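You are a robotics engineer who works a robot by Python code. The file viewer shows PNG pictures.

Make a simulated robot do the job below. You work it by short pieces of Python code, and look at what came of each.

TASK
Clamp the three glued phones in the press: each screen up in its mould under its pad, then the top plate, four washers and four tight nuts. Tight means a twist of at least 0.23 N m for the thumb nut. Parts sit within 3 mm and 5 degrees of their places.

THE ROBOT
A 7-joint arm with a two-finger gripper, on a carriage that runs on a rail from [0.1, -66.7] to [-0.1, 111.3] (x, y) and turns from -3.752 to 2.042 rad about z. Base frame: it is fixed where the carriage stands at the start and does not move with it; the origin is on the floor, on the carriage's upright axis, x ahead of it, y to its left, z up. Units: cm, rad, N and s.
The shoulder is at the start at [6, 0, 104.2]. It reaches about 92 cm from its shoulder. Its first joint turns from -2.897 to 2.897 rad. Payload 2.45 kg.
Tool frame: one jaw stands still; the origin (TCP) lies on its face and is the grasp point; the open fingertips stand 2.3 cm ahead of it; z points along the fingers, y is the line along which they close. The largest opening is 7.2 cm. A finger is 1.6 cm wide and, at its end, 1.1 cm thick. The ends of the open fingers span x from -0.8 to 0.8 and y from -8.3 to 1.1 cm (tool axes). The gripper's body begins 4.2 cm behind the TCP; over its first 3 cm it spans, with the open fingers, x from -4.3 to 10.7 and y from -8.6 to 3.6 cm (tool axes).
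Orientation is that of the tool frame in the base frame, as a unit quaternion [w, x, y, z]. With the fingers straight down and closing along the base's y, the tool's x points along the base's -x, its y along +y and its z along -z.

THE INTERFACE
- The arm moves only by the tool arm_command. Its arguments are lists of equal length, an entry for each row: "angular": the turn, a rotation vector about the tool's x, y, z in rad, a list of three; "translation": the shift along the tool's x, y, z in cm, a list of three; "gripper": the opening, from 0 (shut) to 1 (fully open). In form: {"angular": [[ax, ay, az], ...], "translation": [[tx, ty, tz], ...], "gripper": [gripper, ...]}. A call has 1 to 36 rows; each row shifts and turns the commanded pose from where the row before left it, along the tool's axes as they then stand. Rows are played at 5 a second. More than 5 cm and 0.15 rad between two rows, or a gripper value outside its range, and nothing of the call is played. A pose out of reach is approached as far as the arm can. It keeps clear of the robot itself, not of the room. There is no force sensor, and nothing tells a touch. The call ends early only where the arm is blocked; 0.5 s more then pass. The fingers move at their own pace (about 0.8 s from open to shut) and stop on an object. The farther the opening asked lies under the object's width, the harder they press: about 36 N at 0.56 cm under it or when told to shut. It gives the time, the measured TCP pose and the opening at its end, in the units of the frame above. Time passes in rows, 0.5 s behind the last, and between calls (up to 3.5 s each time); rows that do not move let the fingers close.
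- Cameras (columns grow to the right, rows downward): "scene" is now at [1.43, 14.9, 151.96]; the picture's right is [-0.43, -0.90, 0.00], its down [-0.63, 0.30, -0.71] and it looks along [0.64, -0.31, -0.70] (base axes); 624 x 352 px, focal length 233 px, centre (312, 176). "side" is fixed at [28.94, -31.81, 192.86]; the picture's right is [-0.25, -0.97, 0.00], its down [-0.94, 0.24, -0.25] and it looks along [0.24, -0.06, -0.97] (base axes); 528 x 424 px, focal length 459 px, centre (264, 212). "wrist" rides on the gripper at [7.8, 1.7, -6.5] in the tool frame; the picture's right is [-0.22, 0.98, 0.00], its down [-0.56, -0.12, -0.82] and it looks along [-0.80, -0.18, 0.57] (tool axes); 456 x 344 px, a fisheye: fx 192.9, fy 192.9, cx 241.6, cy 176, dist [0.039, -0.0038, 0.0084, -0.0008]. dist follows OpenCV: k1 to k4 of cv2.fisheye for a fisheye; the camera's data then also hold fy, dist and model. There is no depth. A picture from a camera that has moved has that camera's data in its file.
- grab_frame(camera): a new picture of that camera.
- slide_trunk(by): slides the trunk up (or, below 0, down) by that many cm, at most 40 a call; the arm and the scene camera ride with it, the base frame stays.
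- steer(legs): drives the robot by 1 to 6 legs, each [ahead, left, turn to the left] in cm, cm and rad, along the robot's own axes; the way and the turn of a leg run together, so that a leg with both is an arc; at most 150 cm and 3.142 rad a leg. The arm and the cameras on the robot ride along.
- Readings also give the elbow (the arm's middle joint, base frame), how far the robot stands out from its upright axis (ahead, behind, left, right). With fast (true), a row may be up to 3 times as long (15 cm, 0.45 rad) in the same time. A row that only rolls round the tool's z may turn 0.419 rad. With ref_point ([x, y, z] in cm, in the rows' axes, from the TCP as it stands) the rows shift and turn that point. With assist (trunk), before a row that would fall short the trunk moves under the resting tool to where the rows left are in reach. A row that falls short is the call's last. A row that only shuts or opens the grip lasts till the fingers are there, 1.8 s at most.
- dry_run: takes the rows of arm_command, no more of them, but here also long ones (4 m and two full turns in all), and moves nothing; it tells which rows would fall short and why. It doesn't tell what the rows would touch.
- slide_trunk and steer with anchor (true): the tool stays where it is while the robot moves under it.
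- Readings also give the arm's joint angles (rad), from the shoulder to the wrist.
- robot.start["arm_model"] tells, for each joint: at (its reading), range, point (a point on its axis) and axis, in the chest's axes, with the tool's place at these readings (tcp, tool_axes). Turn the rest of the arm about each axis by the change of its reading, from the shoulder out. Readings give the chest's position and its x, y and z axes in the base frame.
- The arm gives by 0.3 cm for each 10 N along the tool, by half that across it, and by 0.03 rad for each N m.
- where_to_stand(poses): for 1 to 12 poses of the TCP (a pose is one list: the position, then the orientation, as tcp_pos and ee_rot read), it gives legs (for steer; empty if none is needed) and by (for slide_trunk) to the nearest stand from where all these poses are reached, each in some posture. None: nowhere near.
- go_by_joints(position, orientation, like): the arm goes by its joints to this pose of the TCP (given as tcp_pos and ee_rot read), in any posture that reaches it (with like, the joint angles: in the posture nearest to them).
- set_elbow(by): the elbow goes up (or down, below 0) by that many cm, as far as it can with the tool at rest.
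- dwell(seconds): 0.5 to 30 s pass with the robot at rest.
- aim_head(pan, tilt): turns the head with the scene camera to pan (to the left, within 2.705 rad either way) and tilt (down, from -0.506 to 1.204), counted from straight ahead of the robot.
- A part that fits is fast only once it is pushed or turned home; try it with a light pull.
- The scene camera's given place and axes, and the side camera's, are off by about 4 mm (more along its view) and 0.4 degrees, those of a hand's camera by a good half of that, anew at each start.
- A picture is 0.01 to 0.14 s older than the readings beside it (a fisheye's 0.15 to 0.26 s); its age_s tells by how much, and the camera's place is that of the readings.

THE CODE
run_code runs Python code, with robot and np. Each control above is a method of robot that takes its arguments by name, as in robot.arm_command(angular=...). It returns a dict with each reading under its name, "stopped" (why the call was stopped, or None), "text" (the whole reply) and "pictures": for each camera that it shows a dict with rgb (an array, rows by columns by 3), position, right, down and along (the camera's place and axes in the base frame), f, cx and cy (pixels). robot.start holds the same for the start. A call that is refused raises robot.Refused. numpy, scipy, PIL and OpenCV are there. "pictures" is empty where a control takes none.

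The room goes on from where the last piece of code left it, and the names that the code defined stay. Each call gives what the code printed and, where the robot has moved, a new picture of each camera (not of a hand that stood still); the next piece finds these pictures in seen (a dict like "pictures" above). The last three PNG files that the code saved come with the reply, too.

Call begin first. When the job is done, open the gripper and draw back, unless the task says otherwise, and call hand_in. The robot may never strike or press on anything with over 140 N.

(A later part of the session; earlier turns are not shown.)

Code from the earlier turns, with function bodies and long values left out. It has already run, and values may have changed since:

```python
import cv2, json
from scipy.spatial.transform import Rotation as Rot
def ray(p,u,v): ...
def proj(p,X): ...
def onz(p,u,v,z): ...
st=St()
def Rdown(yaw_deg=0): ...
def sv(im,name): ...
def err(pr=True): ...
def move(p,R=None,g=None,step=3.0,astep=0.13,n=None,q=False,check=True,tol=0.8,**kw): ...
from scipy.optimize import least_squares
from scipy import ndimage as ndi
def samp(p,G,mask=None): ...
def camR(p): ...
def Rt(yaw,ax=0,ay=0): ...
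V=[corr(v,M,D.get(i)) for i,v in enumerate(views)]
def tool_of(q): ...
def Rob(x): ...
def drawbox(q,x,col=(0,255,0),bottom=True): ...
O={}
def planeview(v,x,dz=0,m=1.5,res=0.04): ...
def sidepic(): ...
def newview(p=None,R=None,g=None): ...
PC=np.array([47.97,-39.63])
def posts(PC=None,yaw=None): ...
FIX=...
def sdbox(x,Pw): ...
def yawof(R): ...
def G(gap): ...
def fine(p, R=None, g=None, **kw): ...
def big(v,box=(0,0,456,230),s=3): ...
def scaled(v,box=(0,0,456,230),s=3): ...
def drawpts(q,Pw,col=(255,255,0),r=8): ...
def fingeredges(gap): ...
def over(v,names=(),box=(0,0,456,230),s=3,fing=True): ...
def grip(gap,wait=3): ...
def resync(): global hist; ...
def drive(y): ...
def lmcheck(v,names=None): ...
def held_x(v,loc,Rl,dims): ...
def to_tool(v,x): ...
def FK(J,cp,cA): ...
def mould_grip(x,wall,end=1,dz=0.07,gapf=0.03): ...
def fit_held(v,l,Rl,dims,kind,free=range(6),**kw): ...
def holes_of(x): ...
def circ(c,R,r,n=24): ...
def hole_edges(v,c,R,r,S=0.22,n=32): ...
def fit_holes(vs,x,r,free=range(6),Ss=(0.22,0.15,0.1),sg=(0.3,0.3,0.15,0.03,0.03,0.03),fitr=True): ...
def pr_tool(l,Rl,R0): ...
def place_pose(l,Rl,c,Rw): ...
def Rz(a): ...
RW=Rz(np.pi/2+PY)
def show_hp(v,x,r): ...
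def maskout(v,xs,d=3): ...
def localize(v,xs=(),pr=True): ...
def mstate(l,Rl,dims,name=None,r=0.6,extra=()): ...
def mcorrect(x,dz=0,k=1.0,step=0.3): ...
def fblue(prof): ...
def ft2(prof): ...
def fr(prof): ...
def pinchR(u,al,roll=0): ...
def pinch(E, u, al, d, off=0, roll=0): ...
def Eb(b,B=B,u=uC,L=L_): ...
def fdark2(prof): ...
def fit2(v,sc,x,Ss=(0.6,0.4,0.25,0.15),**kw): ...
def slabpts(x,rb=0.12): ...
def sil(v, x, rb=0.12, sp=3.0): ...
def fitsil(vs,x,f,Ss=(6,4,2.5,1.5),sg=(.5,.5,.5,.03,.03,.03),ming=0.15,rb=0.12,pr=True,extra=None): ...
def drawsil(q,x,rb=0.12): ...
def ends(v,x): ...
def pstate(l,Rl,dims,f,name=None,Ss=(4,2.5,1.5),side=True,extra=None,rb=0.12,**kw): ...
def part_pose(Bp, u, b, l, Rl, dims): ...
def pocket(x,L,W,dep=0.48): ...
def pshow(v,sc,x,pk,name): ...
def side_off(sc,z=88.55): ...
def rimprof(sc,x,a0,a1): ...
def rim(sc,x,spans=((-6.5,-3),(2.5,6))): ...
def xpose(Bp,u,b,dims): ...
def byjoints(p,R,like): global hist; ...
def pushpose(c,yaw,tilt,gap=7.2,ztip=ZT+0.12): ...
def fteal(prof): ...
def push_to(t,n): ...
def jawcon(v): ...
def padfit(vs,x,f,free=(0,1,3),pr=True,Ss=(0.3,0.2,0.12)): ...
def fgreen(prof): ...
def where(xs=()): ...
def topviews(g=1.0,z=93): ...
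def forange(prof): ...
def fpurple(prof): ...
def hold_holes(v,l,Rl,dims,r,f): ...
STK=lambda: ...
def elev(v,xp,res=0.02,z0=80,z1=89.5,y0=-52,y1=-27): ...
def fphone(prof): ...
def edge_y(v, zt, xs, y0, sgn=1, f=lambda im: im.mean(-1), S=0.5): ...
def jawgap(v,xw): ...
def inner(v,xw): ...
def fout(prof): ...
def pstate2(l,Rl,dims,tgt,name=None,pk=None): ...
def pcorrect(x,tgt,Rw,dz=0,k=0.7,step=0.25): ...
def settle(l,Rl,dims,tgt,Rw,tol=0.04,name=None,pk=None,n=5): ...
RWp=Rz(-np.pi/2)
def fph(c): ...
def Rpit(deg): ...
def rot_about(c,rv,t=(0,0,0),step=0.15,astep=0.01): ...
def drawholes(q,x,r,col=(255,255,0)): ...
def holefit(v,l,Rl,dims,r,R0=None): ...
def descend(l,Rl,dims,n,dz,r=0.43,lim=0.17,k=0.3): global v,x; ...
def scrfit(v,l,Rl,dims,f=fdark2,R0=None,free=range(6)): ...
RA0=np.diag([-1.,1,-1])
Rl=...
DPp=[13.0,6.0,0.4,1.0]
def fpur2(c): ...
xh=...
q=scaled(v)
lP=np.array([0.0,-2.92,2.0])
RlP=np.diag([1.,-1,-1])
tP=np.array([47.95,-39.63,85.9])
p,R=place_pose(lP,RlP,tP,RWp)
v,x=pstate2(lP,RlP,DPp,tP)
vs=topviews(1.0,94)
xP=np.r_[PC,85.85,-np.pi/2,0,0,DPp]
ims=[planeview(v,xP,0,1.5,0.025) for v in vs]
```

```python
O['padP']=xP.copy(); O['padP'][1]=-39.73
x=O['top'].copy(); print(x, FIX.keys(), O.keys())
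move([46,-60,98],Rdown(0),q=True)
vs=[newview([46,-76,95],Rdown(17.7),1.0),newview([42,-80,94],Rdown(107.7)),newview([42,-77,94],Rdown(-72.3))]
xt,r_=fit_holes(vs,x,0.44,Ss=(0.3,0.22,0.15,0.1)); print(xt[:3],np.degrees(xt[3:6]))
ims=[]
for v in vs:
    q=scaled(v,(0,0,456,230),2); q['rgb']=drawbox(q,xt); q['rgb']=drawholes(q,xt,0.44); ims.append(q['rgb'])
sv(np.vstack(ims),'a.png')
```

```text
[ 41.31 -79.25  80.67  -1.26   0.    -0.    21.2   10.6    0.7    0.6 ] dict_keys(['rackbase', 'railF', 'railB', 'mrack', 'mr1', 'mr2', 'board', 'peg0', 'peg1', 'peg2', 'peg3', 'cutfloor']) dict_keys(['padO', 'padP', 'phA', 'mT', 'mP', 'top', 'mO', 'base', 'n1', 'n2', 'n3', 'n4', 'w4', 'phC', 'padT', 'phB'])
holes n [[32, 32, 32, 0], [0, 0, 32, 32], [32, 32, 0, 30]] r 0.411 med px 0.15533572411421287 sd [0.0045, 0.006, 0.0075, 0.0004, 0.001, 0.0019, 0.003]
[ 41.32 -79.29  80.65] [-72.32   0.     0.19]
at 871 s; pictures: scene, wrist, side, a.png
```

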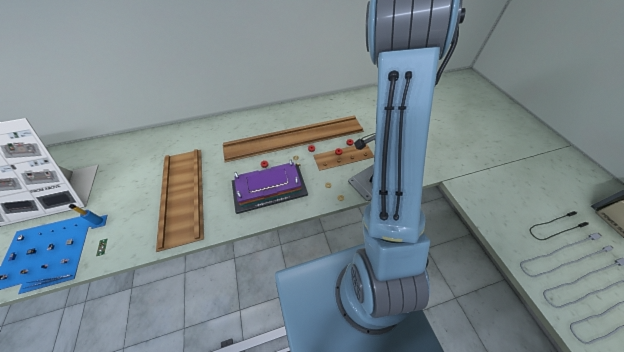

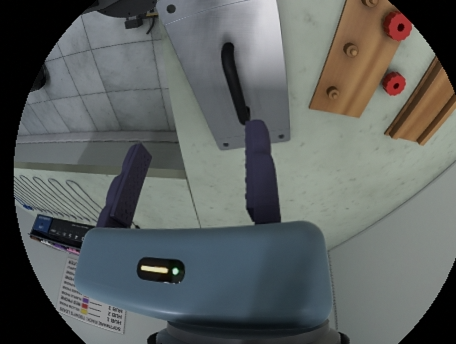

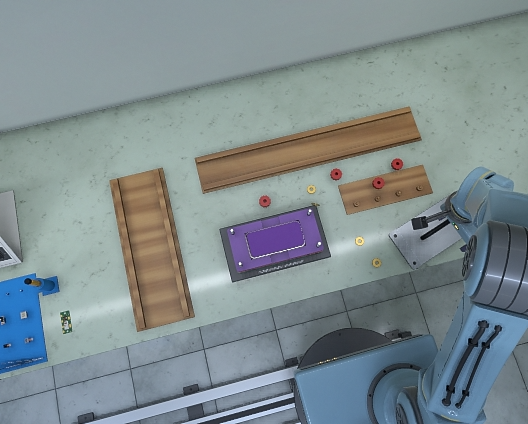

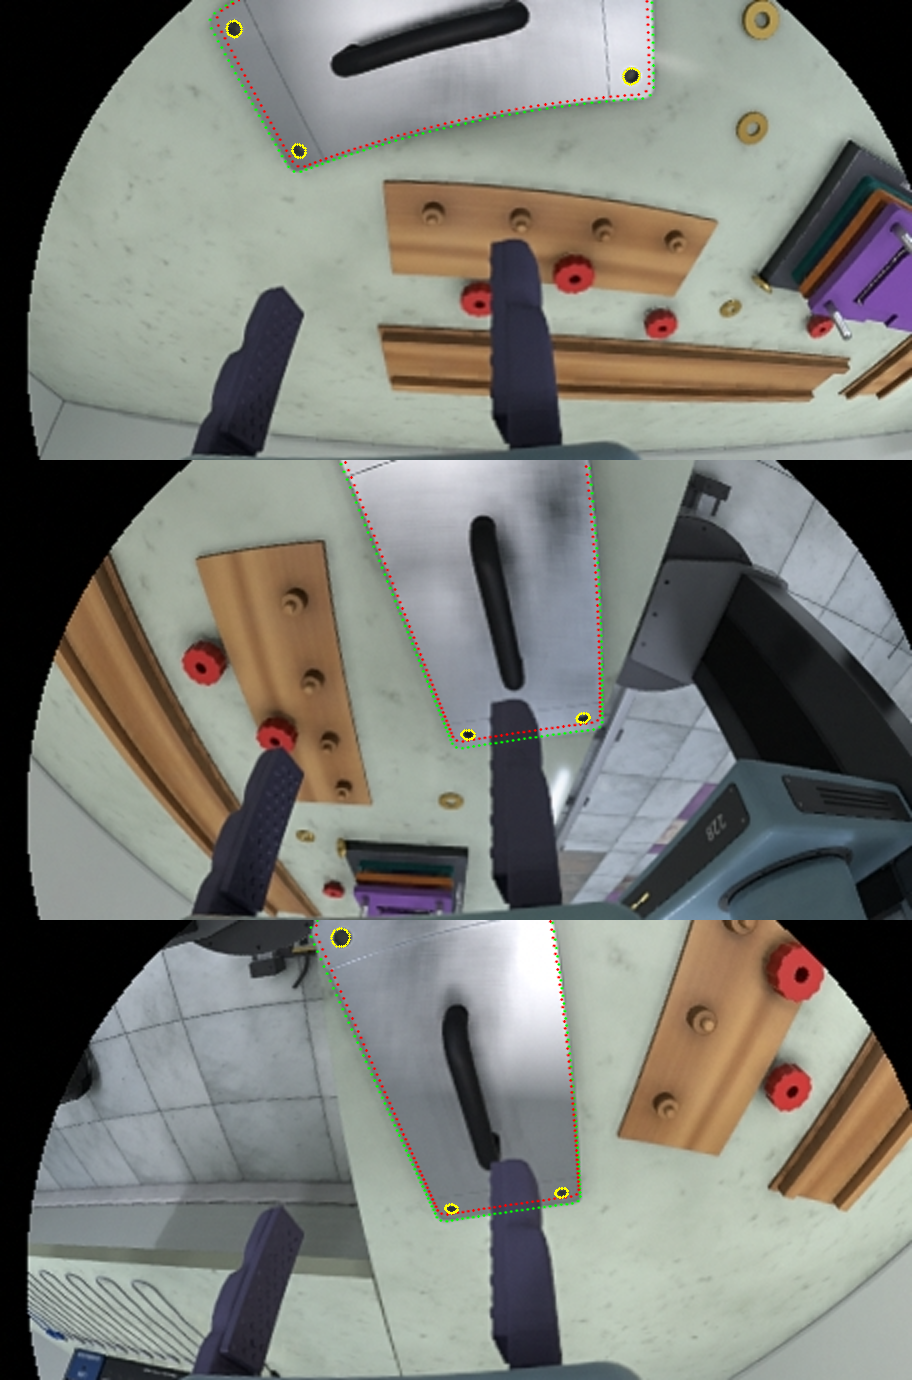

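```python
O['top']=xt.copy(); O['top'][4:6]=0; xt=O['top'].copy()
Rp=Rob(xt)
move([44,-78,96],Rdown(17.7),q=True)
vh=newview(np.r_[xt[:2]-Rp[:2,1]*(-0.0)+Rp[:2,0]*0+[-3,-1],90.5],Rt(17.7,0,-8))
def sideplane(v,x,res=0.02,z0=-1,z1=6,h=8):
    R=Rob(x); a=np.arange(-h,h,res); b=np.arange(z1,z0,-res); B,A=np.meshgrid(b,a,indexing='ij')
    im=samp(v,x[:3]+A[...,None]*R[:,0]+B[...,None]*R[:,2]).copy()
    for t in range(-h,h+1): u=int(round((t+h)/res)); cv2.line(im,(u,0),(u,12 if t else 30),(255,255,0),1)
    for t in np.arange(z0,z1,0.5): w_=int(round((z1-t)/res)); cv2.line(im,(0,w_),(8 if t%1 else 20,w_),(255,255,0),1); 
    for t in range(z0,z1): cv2.putText(im,str(t),(22,int((z1-t)/res)+4),0,0.4,(255,255,0),1)
    return im
print(vh['position'],vs[0]['position'])
sv(np.vstack([sideplane(vh,xt),sideplane(vs[0],xt)]),'a.png')
```

```text
[ 29.64 -81.13  95.63] [ 38.1  -76.89 101.26]
at 876 s; pictures: scene, wrist, side, a.png
```

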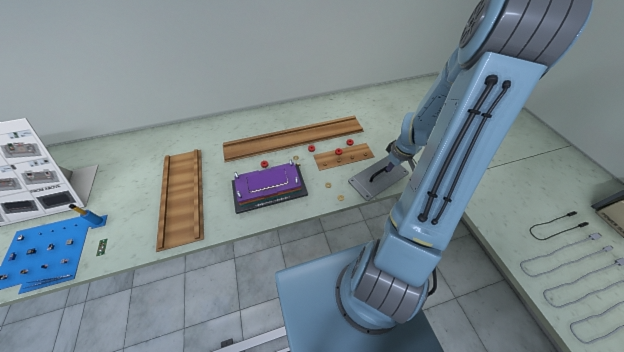

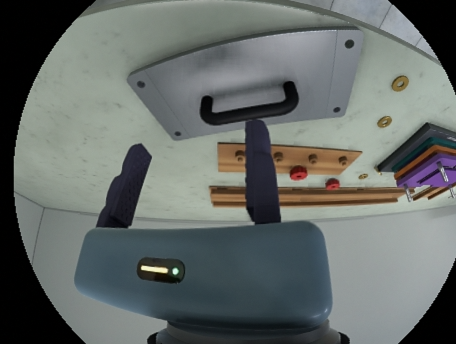

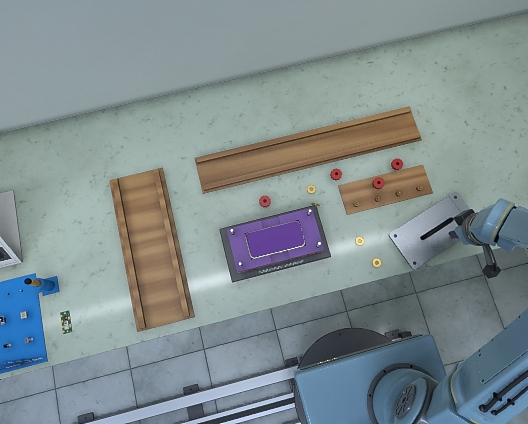

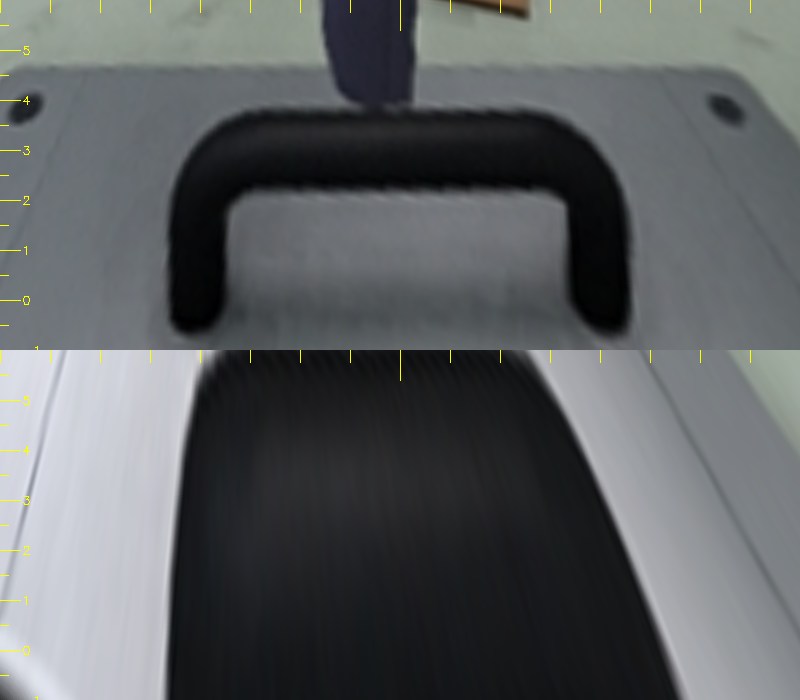

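```python
DT=[21.2,10.6,0.7,0.6]
R=Rdown(np.degrees(xt[3])+180); print(R.round(2))
p=xt[:3]+[0,0,3.0+0.8]+R[:,1]*(0.55+0.3)
move([43,-79,96],Rdown(17.7),q=True)
move(p+[0,0,8],R,g=G(3.0),q=True); move(p+[0,0,2.5],R,q=True)
v=newview(); x1,r_=fit_holes([v],xt,0.43,free=(0,1),Ss=(0.3,0.22,0.15,0.1)); print(to_tool(v,x1)[0])
move(p,R,step=1,q=True)
v=newview(); x1,r_=fit_holes([v],xt,0.43,free=(0,1),Ss=(0.3,0.22,0.15,0.1)); print(to_tool(v,x1)[0]); err()
q=scaled(v); q['rgb']=drawbox(q,x1); q['rgb']=drawholes(q,x1,0.44); sv(q['rgb'],'a.png')
```

```text
[[ 0.3  -0.95  0.  ]
 [-0.95 -0.3   0.  ]
 [ 0.    0.   -1.  ]]
holes n [[0, 0, 32, 32]] r 0.395 med px 0.039622554593992665 sd [0.0064, 0.0094, 0.0052]
[ 0.05 -1.08  6.2 ]
holes n [[15, 0, 32, 28]] r 0.363 med px 0.3531016477301382 sd [0.0077, 0.0104, 0.0073]
[ 0.04 -1.11  3.81]
   err [-0.1   0.15  0.01] ang [-0.0025, 0.0068, -0.0047]
at 883 s; pictures: scene, wrist, side, a.png
```

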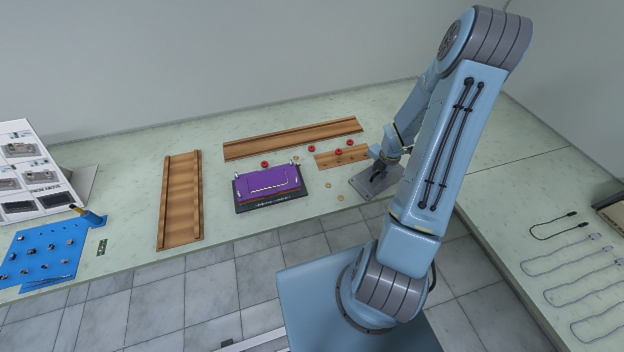

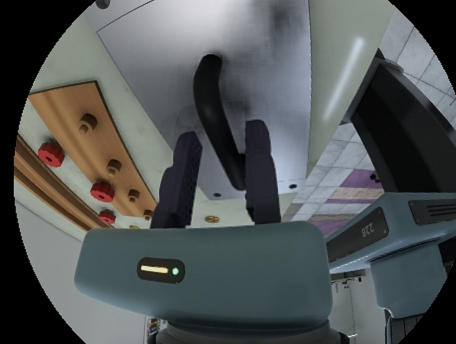

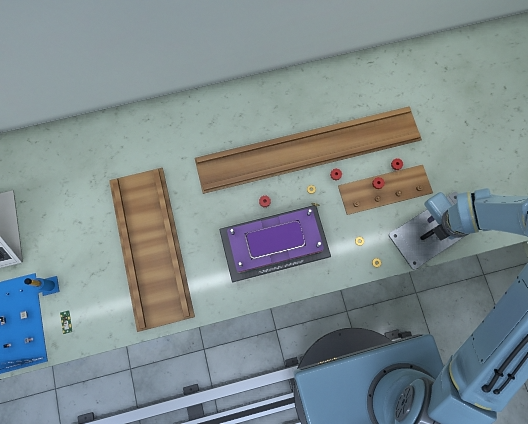

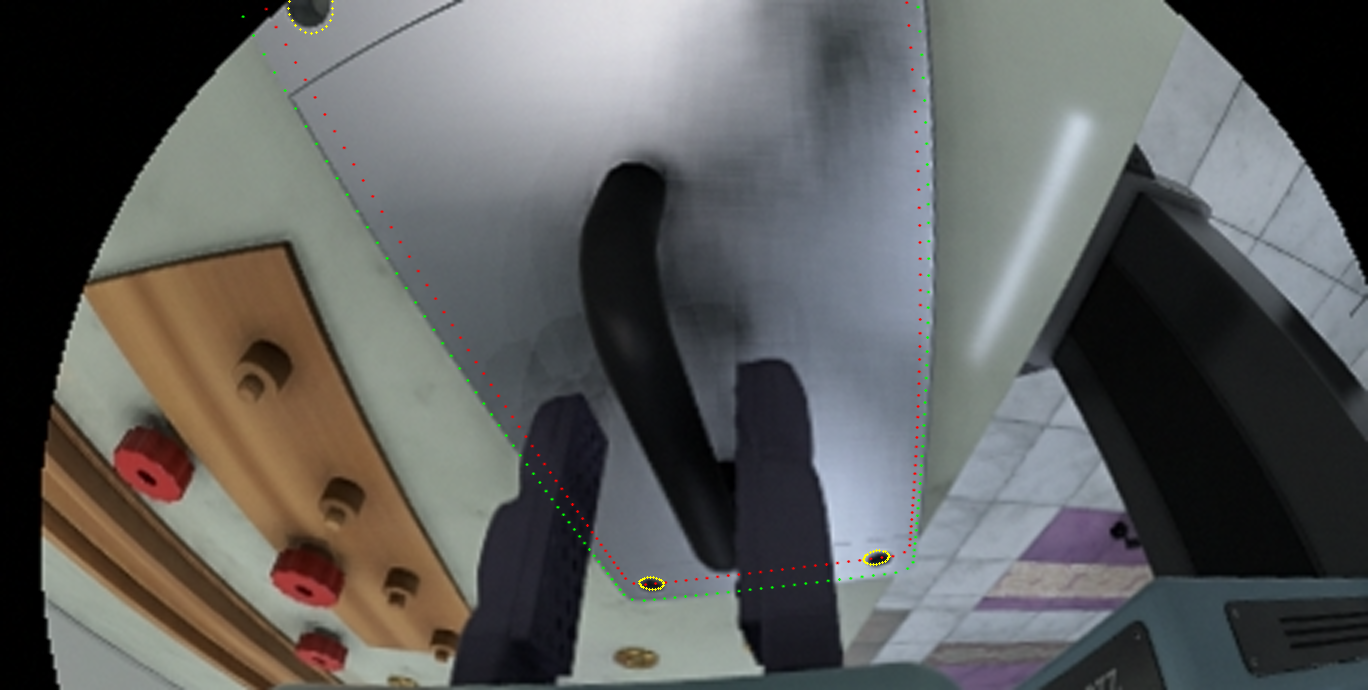

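```python
move(st.cp+st.cR@[0.7,-0.45,-0.3],step=0.3,q=True)
v=newview(); x1,r_=fit_holes([v],x1,0.42,free=(0,1,3),Ss=(0.3,0.22,0.15,0.1),fitr=False); l,Rl=to_tool(v,x1); print(l)
print(grip(1.5,2),grip(0,4))
v=newview(); err()
RT0=np.diag([1.,-1,-1])
l,Rl,xx=holefit(v,np.array([l[0],-0.52,l[2]]),Rl,DT,0.42,RT0)
move(st.cp+[0,0,1.5],step=0.3,q=True); v=newview(); err(); l,Rl,xx=holefit(v,l,Rl,DT,0.42,RT0)
q=scaled(v); q['rgb']=drawbox(q,xx); q['rgb']=drawholes(q,xx,0.44); sv(q['rgb'],'a.png')
```

```text
holes n [[22, 0, 32, 32]] r 0.426 med px 0.11851622327648573 sd [0.0046, 0.0052, 0.0005, 0.0022]
[-0.6 -0.6  3.9]
1.51 1.12
   err [-0.17  0.06 -0.16] ang [-0.0025, 0.0068, -0.0047]
holes n [[22, 0, 0, 32]] r 0.416 med px 0.07528547165368073 sd [0.0423, 0.0129, 0.0494, 0.0036, 0.0101, 0.0153, 0.0057]
in tool [-0.67 -0.43  3.75] [0.8  1.44 0.56]
   err [-0.18 -0.07 -0.25] ang [-0.0013, 0.0084, -0.0047]
holes n [[22, 0, 0, 32]] r 0.414 med px 0.05901073284609302 sd [0.0397, 0.012, 0.0465, 0.0033, 0.009, 0.0141, 0.0055]
in tool [-0.69 -0.41  3.72] [0.87 1.65 0.67]
at 889 s; pictures: scene, wrist, side, a.png
```

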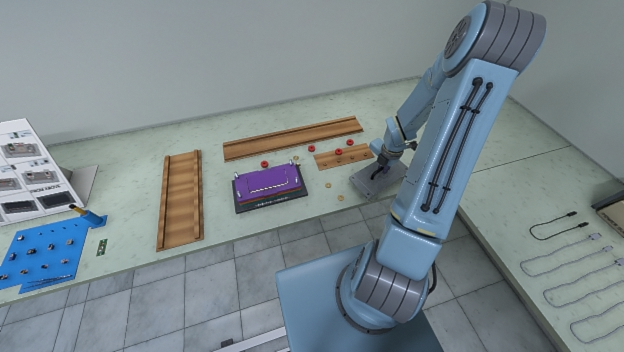

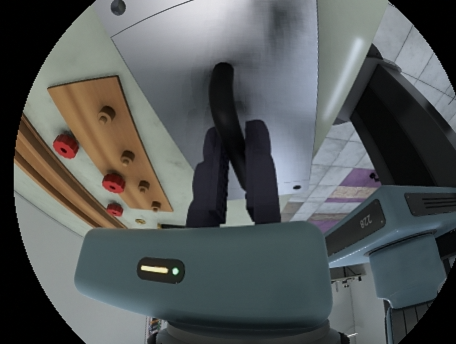

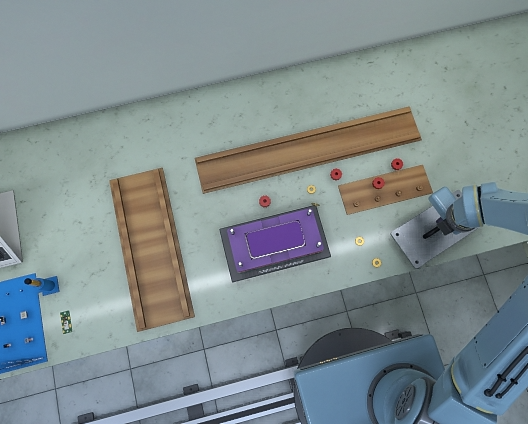

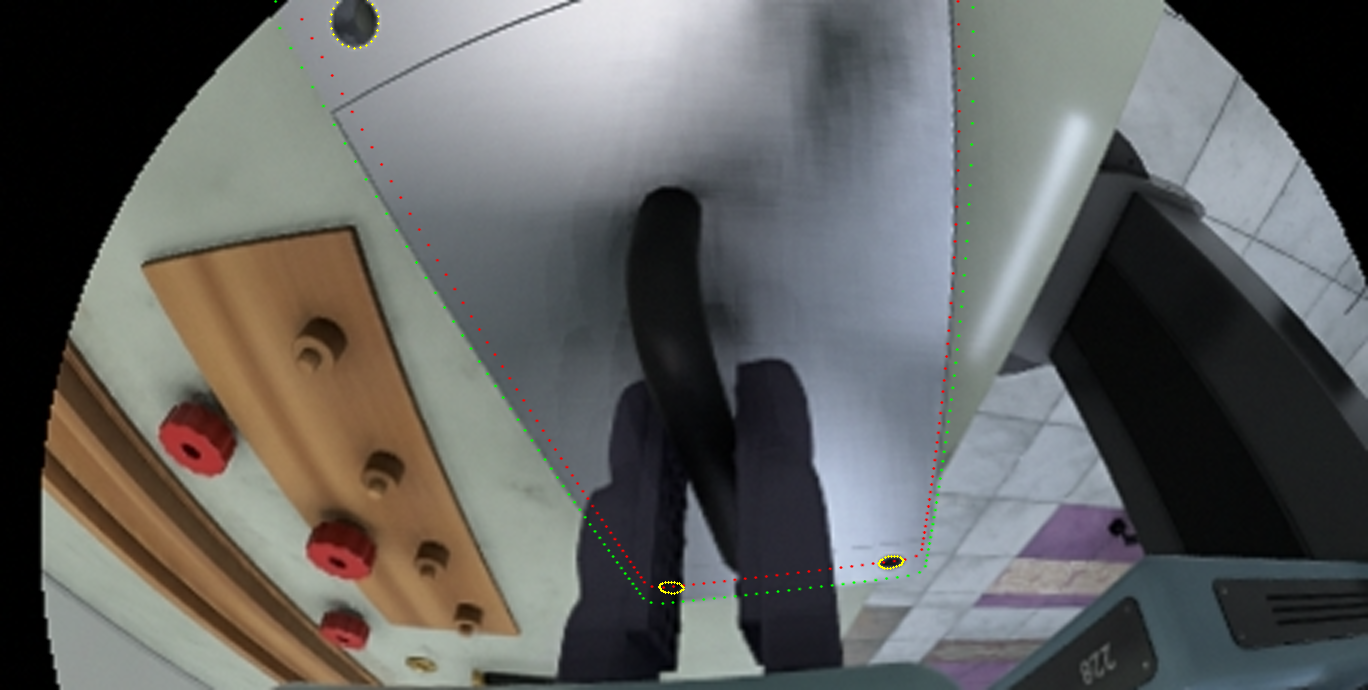

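```python
vpre=V[-3]; vcl=V[-2]; vup=V[-1]
def line_edges(v,x,segs,S=0.25):
    # segs: (p0,p1,normal) in the part's frame; strongest colour change across each
    R=Rob(x); E=[]
    for k,(a,b,n) in enumerate(segs):
        a,b,n=map(np.array,(a,b,n))
        for t in np.linspace(0,1,int(np.linalg.norm(b-a)/0.3)):
            P=a+(b-a)*t; ss=np.arange(-S*2,S*2+1e-6,0.02); W=x[:3]+(P+ss[:,None]*n)@R.T; uv=proj(v,W).astype(np.float32)
            if uv.min()<2 or uv[:,0].max()>453 or not v['mask'][uv[:,1].astype(int).clip(0,343),uv[:,0].astype(int)].all(): continue
            pr=cv2.remap(v['rgb'].astype(np.float32),uv[None,:,0],uv[None,:,1],cv2.INTER_LINEAR)[0]
            if pr.sum(-1).min()<40: continue
            f=(pr[:,1]-pr[:,2])/(pr.mean(-1)+10)
            g=ndi.gaussian_filter1d(f,3,order=1); g[abs(ss)>S]=-9; j=g.argmax()
            if g[j]<0.002 or g[j-1]==-9 or g[j+1]==-9: continue
            tt=proj(v,W[j:j+1]+0.05*(R@(b-a))/np.linalg.norm(b-a))[0]-uv[j]; tt/=np.linalg.norm(tt)
            E.append((*P,*uv[j],tt[1],-tt[0],k,ss[j]))
    return np.array(E)
SEG=[((-9,5.3,0),(9.5,5.3,0),(0,1,0)),((-9,-5.3,0),(9.5,-5.3,0),(0,-1,0)),((-10.6,-4.5,0),(-10.6,4.5,0),(-1,0,0))]
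xpre=x1.copy()
E=line_edges(vpre,xpre,SEG)
for k in range(3):
    e=E[E[:,7]==k]; print(k,len(e),np.round(e[:,0 if k<2 else 1],1)[::5],np.round(e[:,8],2)[::5])
lpre,Rlpre=to_tool(vpre,xpre); pr_tool(lpre,Rlpre,RT0)
for vv in (vcl,vup):
    x2,r_=fit_holes([vv],held_x(vv,lpre+[0,0.1,0],Rlpre,DT),0.42,free=(0,1,2,3),Ss=(0.25,0.18,0.12,0.1),sg=(.2,.2,.03,.02,.01,.01)); l2,Rl2=to_tool(vv,x2); pr_tool(l2,Rl2,RT0)
    E=line_edges(vv,x2,SEG)
    for k in range(3):
        e=E[E[:,7]==k]; print(k,len(e),np.round(e[:,0 if k<2 else 1],1)[::5],np.round(e[:,8],2)[::5])
q=scaled(vup); q['rgb']=drawbox(q,x2); q['rgb']=drawholes(q,x2,0.44); sv(q['rgb'],'a.png')
```

```text
0 36 [-9.  -7.5  1.8  3.3  4.9  6.4  8.   9.5] [-0.02 -0.06 -0.06 -0.06 -0.02  0.   -0.04  0.02]
1 52 [-9.  -7.5 -5.9 -4.4 -2.8 -1.3  0.2  1.8  3.3  4.9  6.4] [0.   0.   0.   0.   0.   0.02 0.04 0.04 0.04 0.02 0.02]
2 12 [-4.2 -2.6  3.6] [ 0.04  0.12 -0.16]
in tool [-0.6 -0.6  3.9] [ 0.38  0.15 -0.16]
holes n [[22, 0, 0, 32]] r 0.431 med px 0.10030992788214657 sd [0.006, 0.0063, 0.0084, 0.0006, 0.0037]
in tool [-0.59 -0.56  3.91] [ 0.38  0.15 -0.12]
0 41 [-2.8 -1.3  0.2  1.8  3.3  4.9  6.4  8.   9.5] [-0.04 -0.04  0.   -0.02 -0.02 -0.04 -0.04 -0.02  0.  ]
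1 52 [-9.  -7.5 -5.9 -4.4 -2.8 -1.3  0.2  1.8  3.3  4.9  6.4] [-0.02 -0.02  0.02  0.    0.    0.04  0.02  0.02  0.02  0.04  0.04]
2 8 [-4.2 -2.6] [0.06 0.2 ]
holes n [[22, 0, 0, 32]] r 0.431 med px 0.10352903045461026 sd [0.006, 0.0063, 0.0084, 0.0006, 0.0037]
in tool [-0.59 -0.56  3.91] [ 0.38  0.15 -0.12]
0 41 [-2.8 -1.3  0.2  1.8  3.3  4.9  6.4  8.   9.5] [-0.06 -0.04 -0.06 -0.06 -0.04 -0.02 -0.04 -0.02  0.02]
1 51 [-9.  -7.2 -5.6 -4.1 -2.5 -1.   0.6  2.1  3.6  5.2  6.7] [0.02 0.02 0.06 0.   0.   0.   0.02 0.04 0.04 0.04 0.04]
2 6 [-3.3  2.9] [ 0.12 -0.06]
at 889 s; pictures: a.png
```

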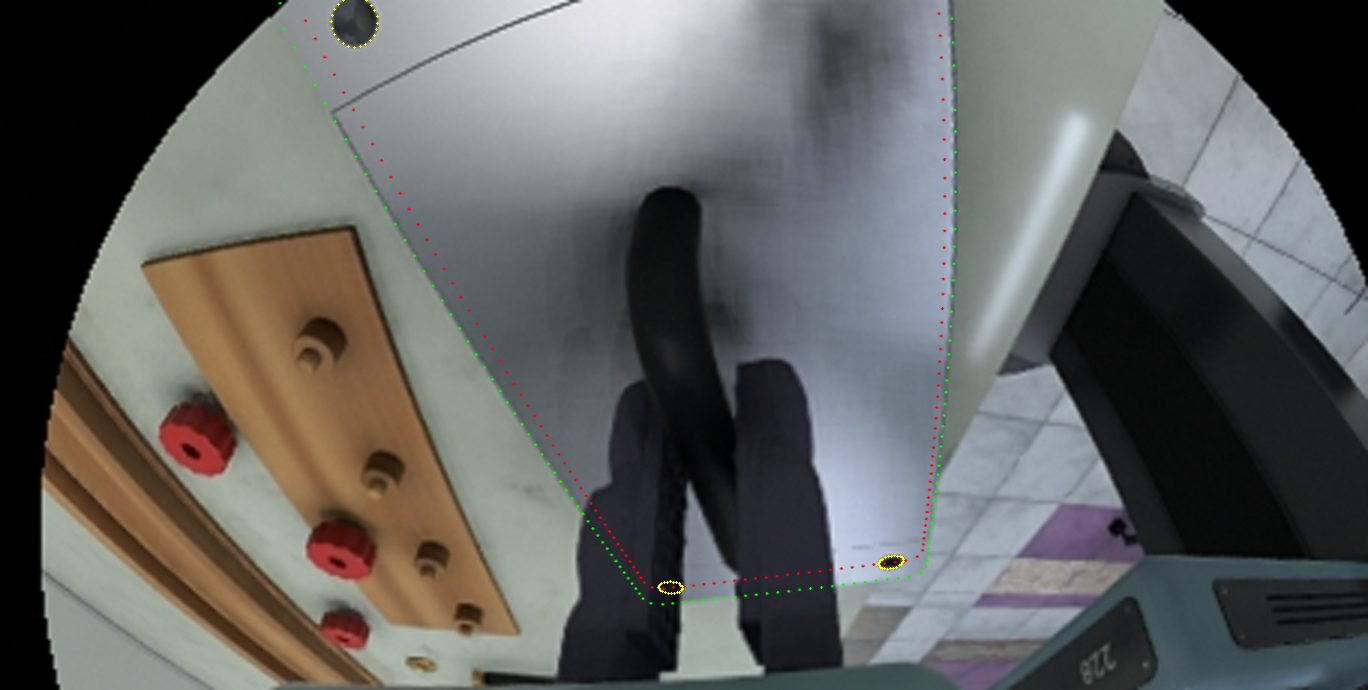

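```python
lT,RlT=l2,Rl2@Rz(np.pi)
TOPZ=85.3
move(st.cp+[0,0,11],step=1.5,q=True)
p,R=place_pose(lT,RlT,np.r_[PC,93],RW); print(p,yawof(R)); move(p,R,step=2,q=True)
v=newview(); x2,r_=fit_holes([v],held_x(v,lT,RlT,DT),0.42,free=(0,1,2,3),Ss=(0.25,0.18,0.12,0.1),sg=(.2,.2,.03,.02,.01,.01)); l3,Rl3=to_tool(v,x2); pr_tool(l3,Rl3@Rz(np.pi),RT0)
p,R=place_pose(lT,RlT,np.r_[PC,90.2],RW); move(p,R,step=0.6,q=True)
v,x=mstate(lT,RlT,DT,None,0.43,[STK()])
mcorrect(x,0,0.8); v,x=mstate(lT,RlT,DT,'b.png',0.43,[STK()])
```

```text
[ 47.43 -40.23  96.91] 89.87846790874035
holes n [[32, 0, 0, 22]] r 0.433 med px 0.12144767109842997 sd [0.0071, 0.0054, 0.0086, 0.0007, 0.0036]
in tool [-0.59 -0.56  3.91] [ 0.38  0.15 -0.09]
Traceback (most recent call last):
  File "code147", line 8, in <module>
    v,x=mstate(lT,RlT,DT,None,0.43,[STK()])
        ~~~~~~^^^^^^^^^^^^^^^^^^^^^^^^^^^^^
  File "code37", line 14, in mstate
    v=newview(); v=localize(v,[held_x(v,l,Rl,dims)]+list(extra)); x=held_x(v,l,Rl,dims)
                   ~~~~~~~~^^^^^^^^^^^^^^^^^^^^^^^^^^^^^^^^^^^^^
  File "code37", line 9, in localize
    xb=fitbox(O['base'],'base',[maskout(v,xs)],free=range(6),prior=[.07,.07,.08,.002,.002,.002,1,1,1,1],Ss=(0.3,0.2),pv=0.001,pr=False)
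  File "code18", line 52, in fitbox
    U,N,E=edges(x,kind,vs,S,**kw); ids=np.unique(E[:,0]).astype(int)
                                                 ~^^^^^
IndexError: too many indices for array: array is 1-dimensional, but 2 were indexed
at 897 s; pictures: scene, wrist, side
```

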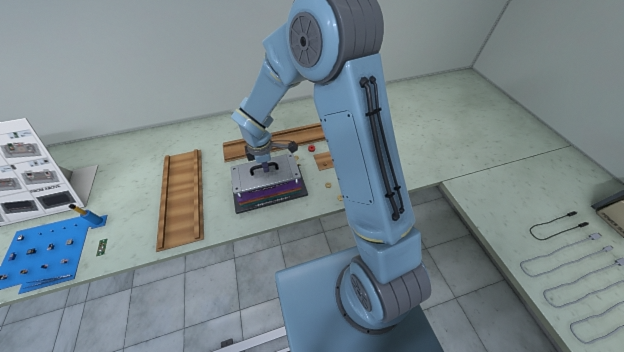

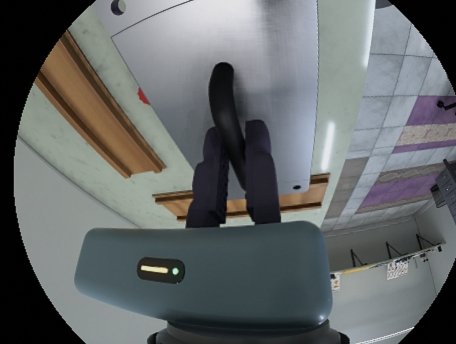

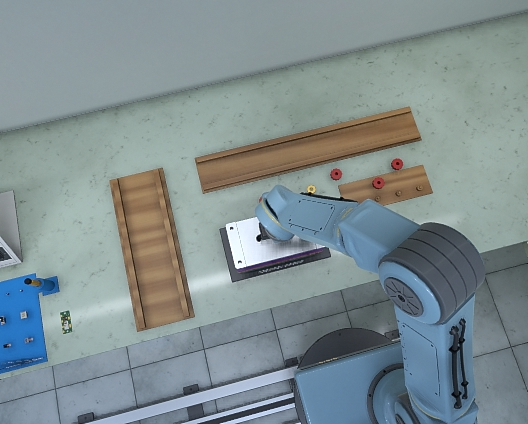

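```python
for i in range(len(V)-32,len(V)):
    p_,R_=tool_of(V[i]); 
    if abs(yawof(R_)-90)<3: print(i,p_.round(2),round(V[i]['gap'],1))
for k,b in FIX.items(): print(k,np.round(b,2))
```

```text
257 [ 45.23 -39.66  88.66] 5.9
258 [ 45.24 -39.66  88.6 ] 5.9
259 [ 45.08 -39.63  88.17] 5.9
260 [ 44.99 -39.59  88.03] 5.9
261 [ 44.96 -39.56  87.82] 5.9
262 [ 45.09 -39.66  87.93] 5.9
263 [ 45.1  -39.64  87.81] 5.9
265 [ 47.08 -43.03  93.95] 7.2
276 [ 47.6  -40.22  96.92] 1.1
277 [ 47.59 -40.22  94.09] 1.1
rackbase [ 69.9  -53.75  80.45   0.     0.     0.    10.    57.5    0.45   0.01]
railF [ 66.1  -53.75  81.45   0.     0.     0.     1.4   57.5    1.45   0.01]
railB [ 73.7  -53.75  81.45   0.     0.     0.     1.4   57.5    1.45   0.01]
mrack [54.5  -9.6  80.45  0.    0.    0.   39.   14.    0.45  0.01]
mr1 [54.5  -4.3  81.45  0.    0.    0.   39.    1.4   1.45  0.01]
mr2 [ 54.5  -14.9   81.45   0.     0.     0.    39.     1.4    1.45   0.01]
board [ 54.5  -70.85  80.35   0.     0.     0.     8.    23.3    0.35   0.01]
peg0 [ 52.3  -62.3   81.6    0.     0.     0.     1.4    1.4    1.6    0.01]
peg1 [ 52.3  -68.    81.6    0.     0.     0.     1.4    1.4    1.6    0.01]
peg2 [ 52.3  -73.7   81.6    0.     0.     0.     1.4    1.4    1.6    0.01]
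peg3 [ 52.3  -79.4   81.6    0.     0.     0.     1.4    1.4    1.6    0.01]
cutfloor [ 43.44 -39.6   81.66   0.     0.     0.     1.53   4.4    0.46   0.01]
at 897 s; pictures: none, as the robot has not moved
```

```python
def scene_hit(v,uv):
    # height of the first horizontal model surface met by the pixel's ray
    best=onz(v,*uv,79.95); 
    for k in ('rackbase','railF','railB','mrack','mr1','mr2','board'):
        b=FIX[k]; P=onz(v,*uv,b[2])
        if abs(P[0]-b[0])<b[6]/2+0.25 and abs(P[1]-b[1])<b[7]/2+0.25 and P[2]>best[2]: best=P
    return best
def gray(v): 
    if 'g' not in v: v['g']=np.log(v['rgb'].astype(np.float32).mean(-1)+10)
    return v['g']
def make_feats(vr,xs,h=7):
    m=maskout(vr,xs,4)['mask']&(vr['rgb'].sum(-1)>60); m=ndi.binary_erosion(m,iterations=h+1)
    g=gray(vr); pts=cv2.goodFeaturesToTrack(g,400,0.002,7,mask=m.astype(np.uint8),blockSize=7)[:,0]; out=[]
    for uv in pts:
        d=ray(vr,*uv) if False else None
        P=scene_hit(vr,uv); dd=P-vr['position']
        if dd[2]>-1 or -dd[2]/np.linalg.norm(dd)<0.42 or P[0]<33.5 or P[0]>90: continue
        du,dv=np.meshgrid(np.arange(-h,h+1),np.arange(-h,h+1)); W=np.array([onz(vr,uv[0]+a,uv[1]+b,P[2]) for a,b in zip(du.ravel(),dv.ravel())])
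        out.append((P,W,g[(uv[1]+dv).astype(int),(uv[0]+du).astype(int)].ravel()))
    return out
def match_feats(v,feats,xs,h=7):
    m=ndi.binary_erosion(maskout(v,xs,4)['mask']&(v['rgb'].sum(-1)>60),iterations=2); g=gray(v); Ms=[]
    du,dv=np.meshgrid(np.arange(-h,h+1),np.arange(-h,h+1)); B=np.c_[np.ones(du.size),du.ravel(),dv.ravel()]; Pj=np.eye(du.size)-B@np.linalg.pinv(B)
    gy,gx=np.gradient(ndi.gaussian_filter(g,0.5))
    for P,W,t in feats:
        uv=proj(v,W)
        if uv.min()<4 or uv[:,0].max()>451 or uv[:,1].max()>339 or not m[uv[:,1].astype(int),uv[:,0].astype(int)].all(): continue
        t0=Pj@t; S=lambda im,s:Pj@ndi.map_coordinates(im,[uv[:,1]+s[1],uv[:,0]+s[0]],order=1)
        c=[(a@t0/np.linalg.norm(a)/np.linalg.norm(t0),s) for s in [np.array([i,j],float) for i in range(-2,3) for j in range(-2,3)] for a in [S(g,s)]]
        s=max(c,key=lambda e:e[0])[1]
        for it in range(6):
            a=S(g,s); k=a@t0/(t0@t0); J=np.c_[S(gx,s),S(gy,s)]; s=s+np.linalg.lstsq(J,k*t0-a,rcond=None)[0].clip(-.5,.5)
        ncc=a@t0/np.linalg.norm(a)/np.linalg.norm(t0)
        if ncc>0.8 and abs(s).max()<3.5:
            H=J.T@J/np.var(k*t0-a)/6; C=np.linalg.inv(H)+np.eye(2)*0.12**2; Ms.append((P,proj(v,P[None])[0]+s,np.linalg.cholesky(np.linalg.inv(C)).T,ncc))
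    return Ms
def texloc(v,feats,xs,pr=True):
    Ms=match_feats(v,feats,xs); P=np.array([m[0] for m in Ms]); U=np.array([m[1] for m in Ms]); L=np.array([m[2] for m in Ms]); p0,R0=tool_of(v)
    def mk(z):
        Gm=Rot.from_rotvec(z[3:]).as_matrix(); q=dict(v); q['position']=p0+z[:3]+Gm@(v['position']-p0); q['right'],q['down'],q['along']=(Gm@camR(v)).T; return q
    s=least_squares(lambda z:np.r_[np.einsum('nij,nj->ni',L,proj(mk(z),P)-U).ravel(),z/[.1,.1,.1,.0015,.0015,.0015]],np.zeros(6),loss='soft_l1',x_scale='jac')
    if pr: print('   texloc n',len(Ms),'shift',s.x[:3].round(3),np.degrees(s.x[3:]).round(2),'sd',np.sqrt(np.diag(np.linalg.inv(s.jac.T@s.jac)))[:3].round(3),'med',np.median(abs(s.fun)).round(2))
    q=mk(s.x); q['U']=U; return q
vr=localize(V[265],[STK()])
BIG=np.r_[PC,88.6,np.pi/2,0,0,26,16,8.6,0.5]
feats=make_feats(vr,[BIG]); print(len(feats))
for i in (257,260,263):
    a=localize(V[i],[held_x(V[i],lP,RlP,DPp),STK()]); b=texloc(V[i],feats,[BIG,held_x(V[i],lP,RlP,DPp)])
v=V[277]; q=texloc(v,feats,[held_x(v,lT,RlT,DT)]); x=held_x(q,lT,RlT,DT); print(x[:3],np.degrees(x[3:6]))
im=big(v,(0,0,456,230),3)
for u in q['U']: cv2.circle(im,(int(u[0]*3+1),int(u[1]*3+1)),4,(255,0,0),1)
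sv(im,'a.png')
```

```text
loc shift [-0.01 -0.03  0.01] [-0. -0.  0.]
27
   loc shift [-0.05  0.01  0.04] [0.03 0.01 0.11]
   texloc n 1 shift [-0.02  0.01 -0.04] [0.   0.02 0.  ] sd [0.1  0.07 0.07] med 0.09
   loc shift [-0.    0.    0.02] [0.03 0.01 0.09]
   texloc n 1 shift [-0.02 -0.   -0.06] [ 0.    0.03 -0.  ] sd [0.1  0.07 0.07] med 0.1
   loc shift [0.   0.01 0.03] [0.02 0.01 0.06]
   texloc n 1 shift [ 0.02 -0.06  0.02] [-0.   -0.01 -0.02] sd [0.1  0.07 0.06] med 0.21
   texloc n 17 shift [-0.    0.02 -0.14] [ 0.07 -0.13 -0.03] sd [0.04 0.06 0.08] med 0.85
[ 48.12 -39.61  90.04] [89.88  0.04  0.09]
at 897 s; pictures: a.png
```

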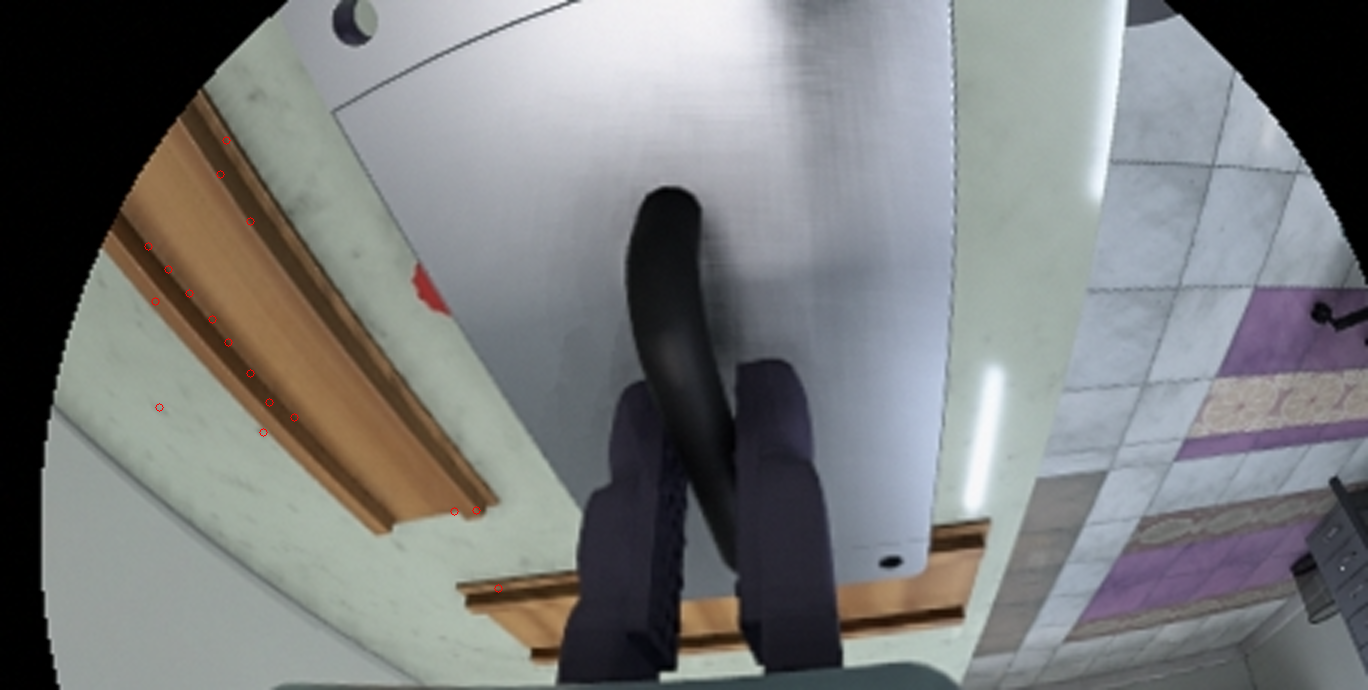

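```python
def sidehole(s,P,r=0.43,dark=True):
    a=np.arange(-0.9,0.9001,0.03); A,B=np.meshgrid(a,a,indexing='ij'); im=samp(s,np.stack([P[0]+A,P[1]+B,np.full_like(A,P[2])],-1)).astype(float).mean(-1)
    rr=np.hypot(A,B); bg=np.median(im[(rr>0.7)&(rr<0.85)]); w=np.clip((bg-im) if dark else (im-bg),0,None)*(rr<0.72); w=np.clip(w-0.25*w.max(),0,0.35*w.max())
    return np.array([(w*A).sum(),(w*B).sum()])/w.sum(),im
def tstate(name=None):
    v=newview(); x=held_x(v,lT,RlT,DT); H=holes_of(x); Ps=np.array(list(posts().values())); d=np.array([h[:2]-Ps[np.linalg.norm(Ps-h[:2],axis=1).argmin()] for h in H])
    print('   held c',x[:3].round(2),'ypr',np.degrees(x[3:6]).round(2),'hole-post',d.round(2).tolist(),'zerr',round(tool_of(v)[0][2]-st.cp[2],2))
    s=sidepic(); o=[sidehole(s,np.r_[posts()[k],x[2]]) for k in ('NL','FL')]; print('   side NL,FL',[e[0].round(2).tolist() for e in o])
    if name:
        q=scaled(v,(90,0,160,40),10); q=drawpts(q,circ(np.r_[posts()['FR'],88.55],np.eye(3),0.3),(255,255,0),6); 
        sm=np.hstack([cv2.resize(np.repeat(e[1][::-1,::-1,None],3,2).clip(0,255).astype(np.uint8),(350,350)) for e in o]); 
        for u in (175,525): cv2.circle(sm,(u,175),int(0.43/1.83*350),(255,0,0),1)
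        sv(np.vstack([q['rgb'],sm]),name)
    return v,x
v,x=tstate()
mcorrect(x,-0.3,0.9); v,x=tstate()
mcorrect(x,-(x[2]-89.55),0.7); v,x=tstate('a.png')
```

```text
   held c [ 48.11 -39.63  90.17] ypr [89.91  0.11  0.21] hole-post [[0.15, 0.0], [0.15, -0.01], [0.13, 0.0], [0.13, -0.01]] zerr -0.02
   side NL,FL [[0.14, -0.07], [0.1, -0.06]]
   held c [ 47.82 -39.63  89.93] ypr [89.82 -0.35  0.18] hole-post [[-0.12, 0.02], [-0.12, -0.01], [-0.18, 0.02], [-0.18, -0.01]] zerr 0.03
   side NL,FL [[-0.0, 0.08], [-0.02, 0.05]]
   held c [ 47.93 -39.58  89.44] ypr [89.87 -0.15 -0.3 ] hole-post [[-0.01, 0.06], [-0.01, 0.04], [-0.06, 0.06], [-0.06, 0.04]] zerr -0.09
   side NL,FL [[0.06, 0.14], [0.1, 0.03]]
at 901 s; pictures: scene, wrist, side, a.png
```

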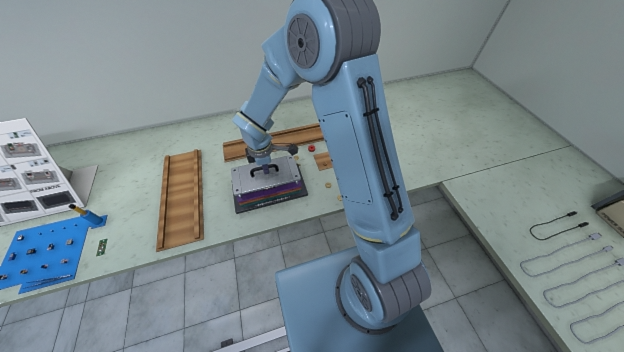

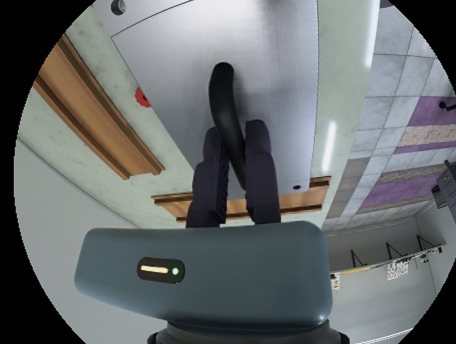

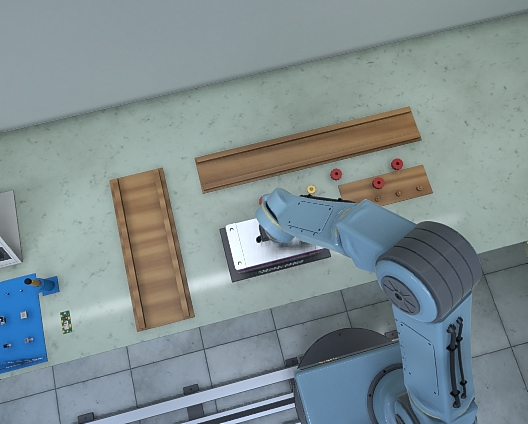

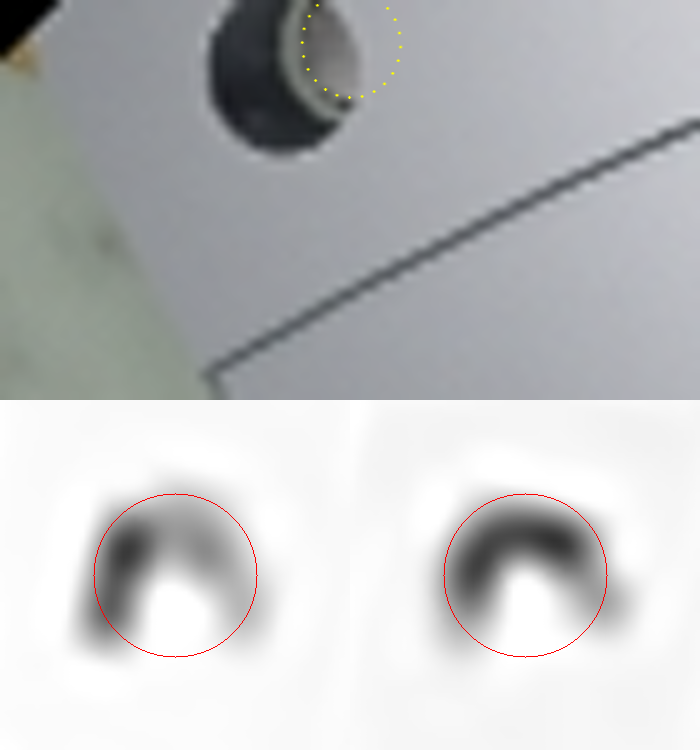

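```python
def tdesc(n,dz,k=0.3,lim=0.15):
    global v,x
    for i in range(n):
        mcorrect(x,-dz,k); v,x=tstate('a.png')
        if tool_of(v)[0][2]-st.cp[2]>lim or np.abs(np.degrees(x[4:6])).max()>0.7: print('contact?'); break
    x2,r_=fit_holes([v],held_x(v,lT,RlT,DT),0.42,free=(0,1,2,3),Ss=(0.18,0.12,0.1),sg=(.2,.2,.03,.02,.01,.01)); l3,Rl3=to_tool(v,x2); pr_tool(l3,Rl3@Rz(np.pi),RT0)
tdesc(4,0.2)
```

```text
held c [ 48.07 -39.64  89.26] ypr [89.82 -0.16 -0.25] hole-post [[0.13, -0.0], [0.13, -0.03], [0.07, -0.0], [0.07, -0.03]] zerr -0.07
   side NL,FL [[0.19, 0.02], [0.19, -0.0]]
   held c [ 47.94 -39.54  89.04] ypr [89.83  0.36 -0.11] hole-post [[-0.0, 0.1], [-0.0, 0.07], [-0.06, 0.1], [-0.06, 0.07]] zerr -0.08
   side NL,FL [[0.07, 0.17], [0.13, 0.03]]
   held c [ 47.92 -39.58  88.83] ypr [89.85  0.11 -0.12] hole-post [[-0.02, 0.06], [-0.02, 0.04], [-0.07, 0.06], [-0.07, 0.04]] zerr -0.1
   side NL,FL [[0.1, 0.17], [0.15, 0.14]]
   held c [ 48.03 -39.66  88.61] ypr [89.83 -0.01 -0.15] hole-post [[0.09, -0.02], [0.09, -0.04], [0.03, -0.02], [0.03, -0.04]] zerr -0.12
   side NL,FL [[0.11, 0.15], [0.12, 0.07]]
holes n [[23, 0, 0, 22]] r 0.435 med px 0.053213699884225196 sd [0.0056, 0.0051, 0.009, 0.0006, 0.0032]
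in tool [-0.58 -0.56  3.91] [ 0.38  0.15 -0.07]
at 905 s; pictures: scene, wrist, side, a.png
```

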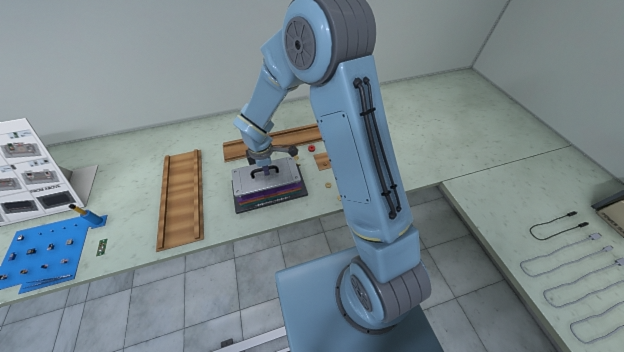

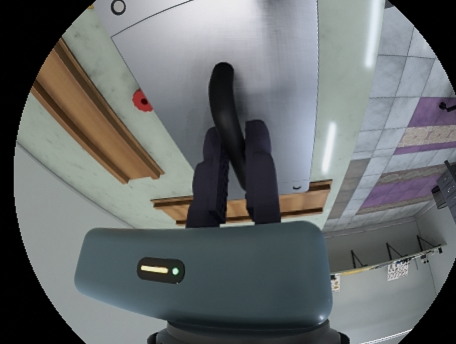

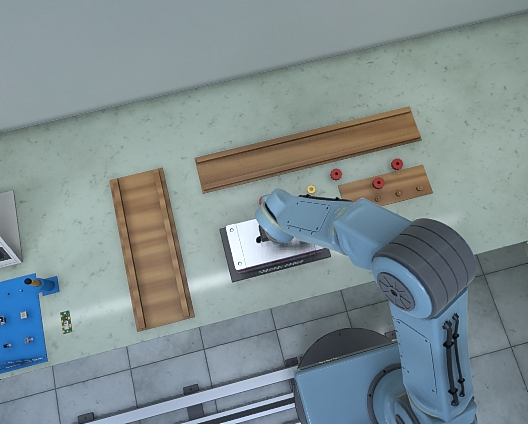

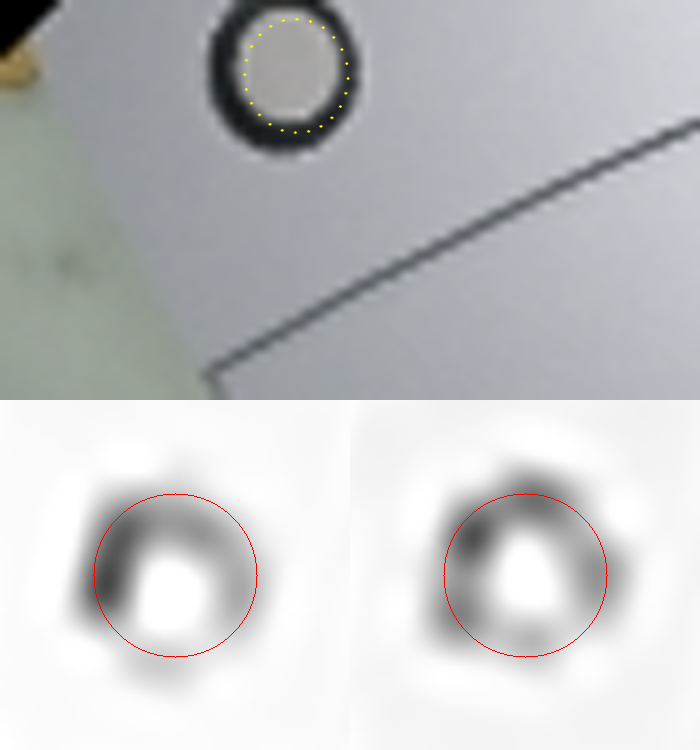

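```python
def tdesc2(n,dz,k=0.2,lim=0.08):
    global v,x
    for i in range(n):
        mcorrect(x,-dz,k); v=newview(); x=held_x(v,lT,RlT,DT); ze=tool_of(v)[0][2]-st.cp[2]
        print(x[:3].round(2),np.degrees(x[3:6]).round(2),round(ze,2))
        if ze>lim or np.abs(np.degrees(x[4:6])).max()>0.7: print('contact?'); break
tdesc2(5,0.33); tdesc2(5,0.13,0)
q=scaled(v); q['rgb']=drawbox(q,x); q['rgb']=drawholes(q,x,0.44); sv(q['rgb'],'a.png')
```

```text
[ 48.03 -39.53  88.32] [89.9   0.02 -0.14] -0.07
[ 48.07 -39.62  88.  ] [89.95 -0.05 -0.15] -0.07
[ 48.12 -39.62  87.64] [89.93  0.   -0.08] -0.09
[ 47.9  -39.63  87.33] [89.9  -0.13  0.35] -0.07
[ 48.02 -39.62  87.09] [89.97 -0.2   0.3 ] 0.02
[ 47.97 -39.64  86.92] [89.92 -0.1   0.39] -0.02
[ 47.95 -39.64  86.7 ] [89.96 -0.11  0.33] -0.11
[ 47.99 -39.66  86.73] [89.93 -0.12  0.36] 0.05
[ 47.96 -39.6   86.69] [90.03 -0.02  0.23] 0.14
contact?
at 915 s; pictures: scene, wrist, side, a.png
```

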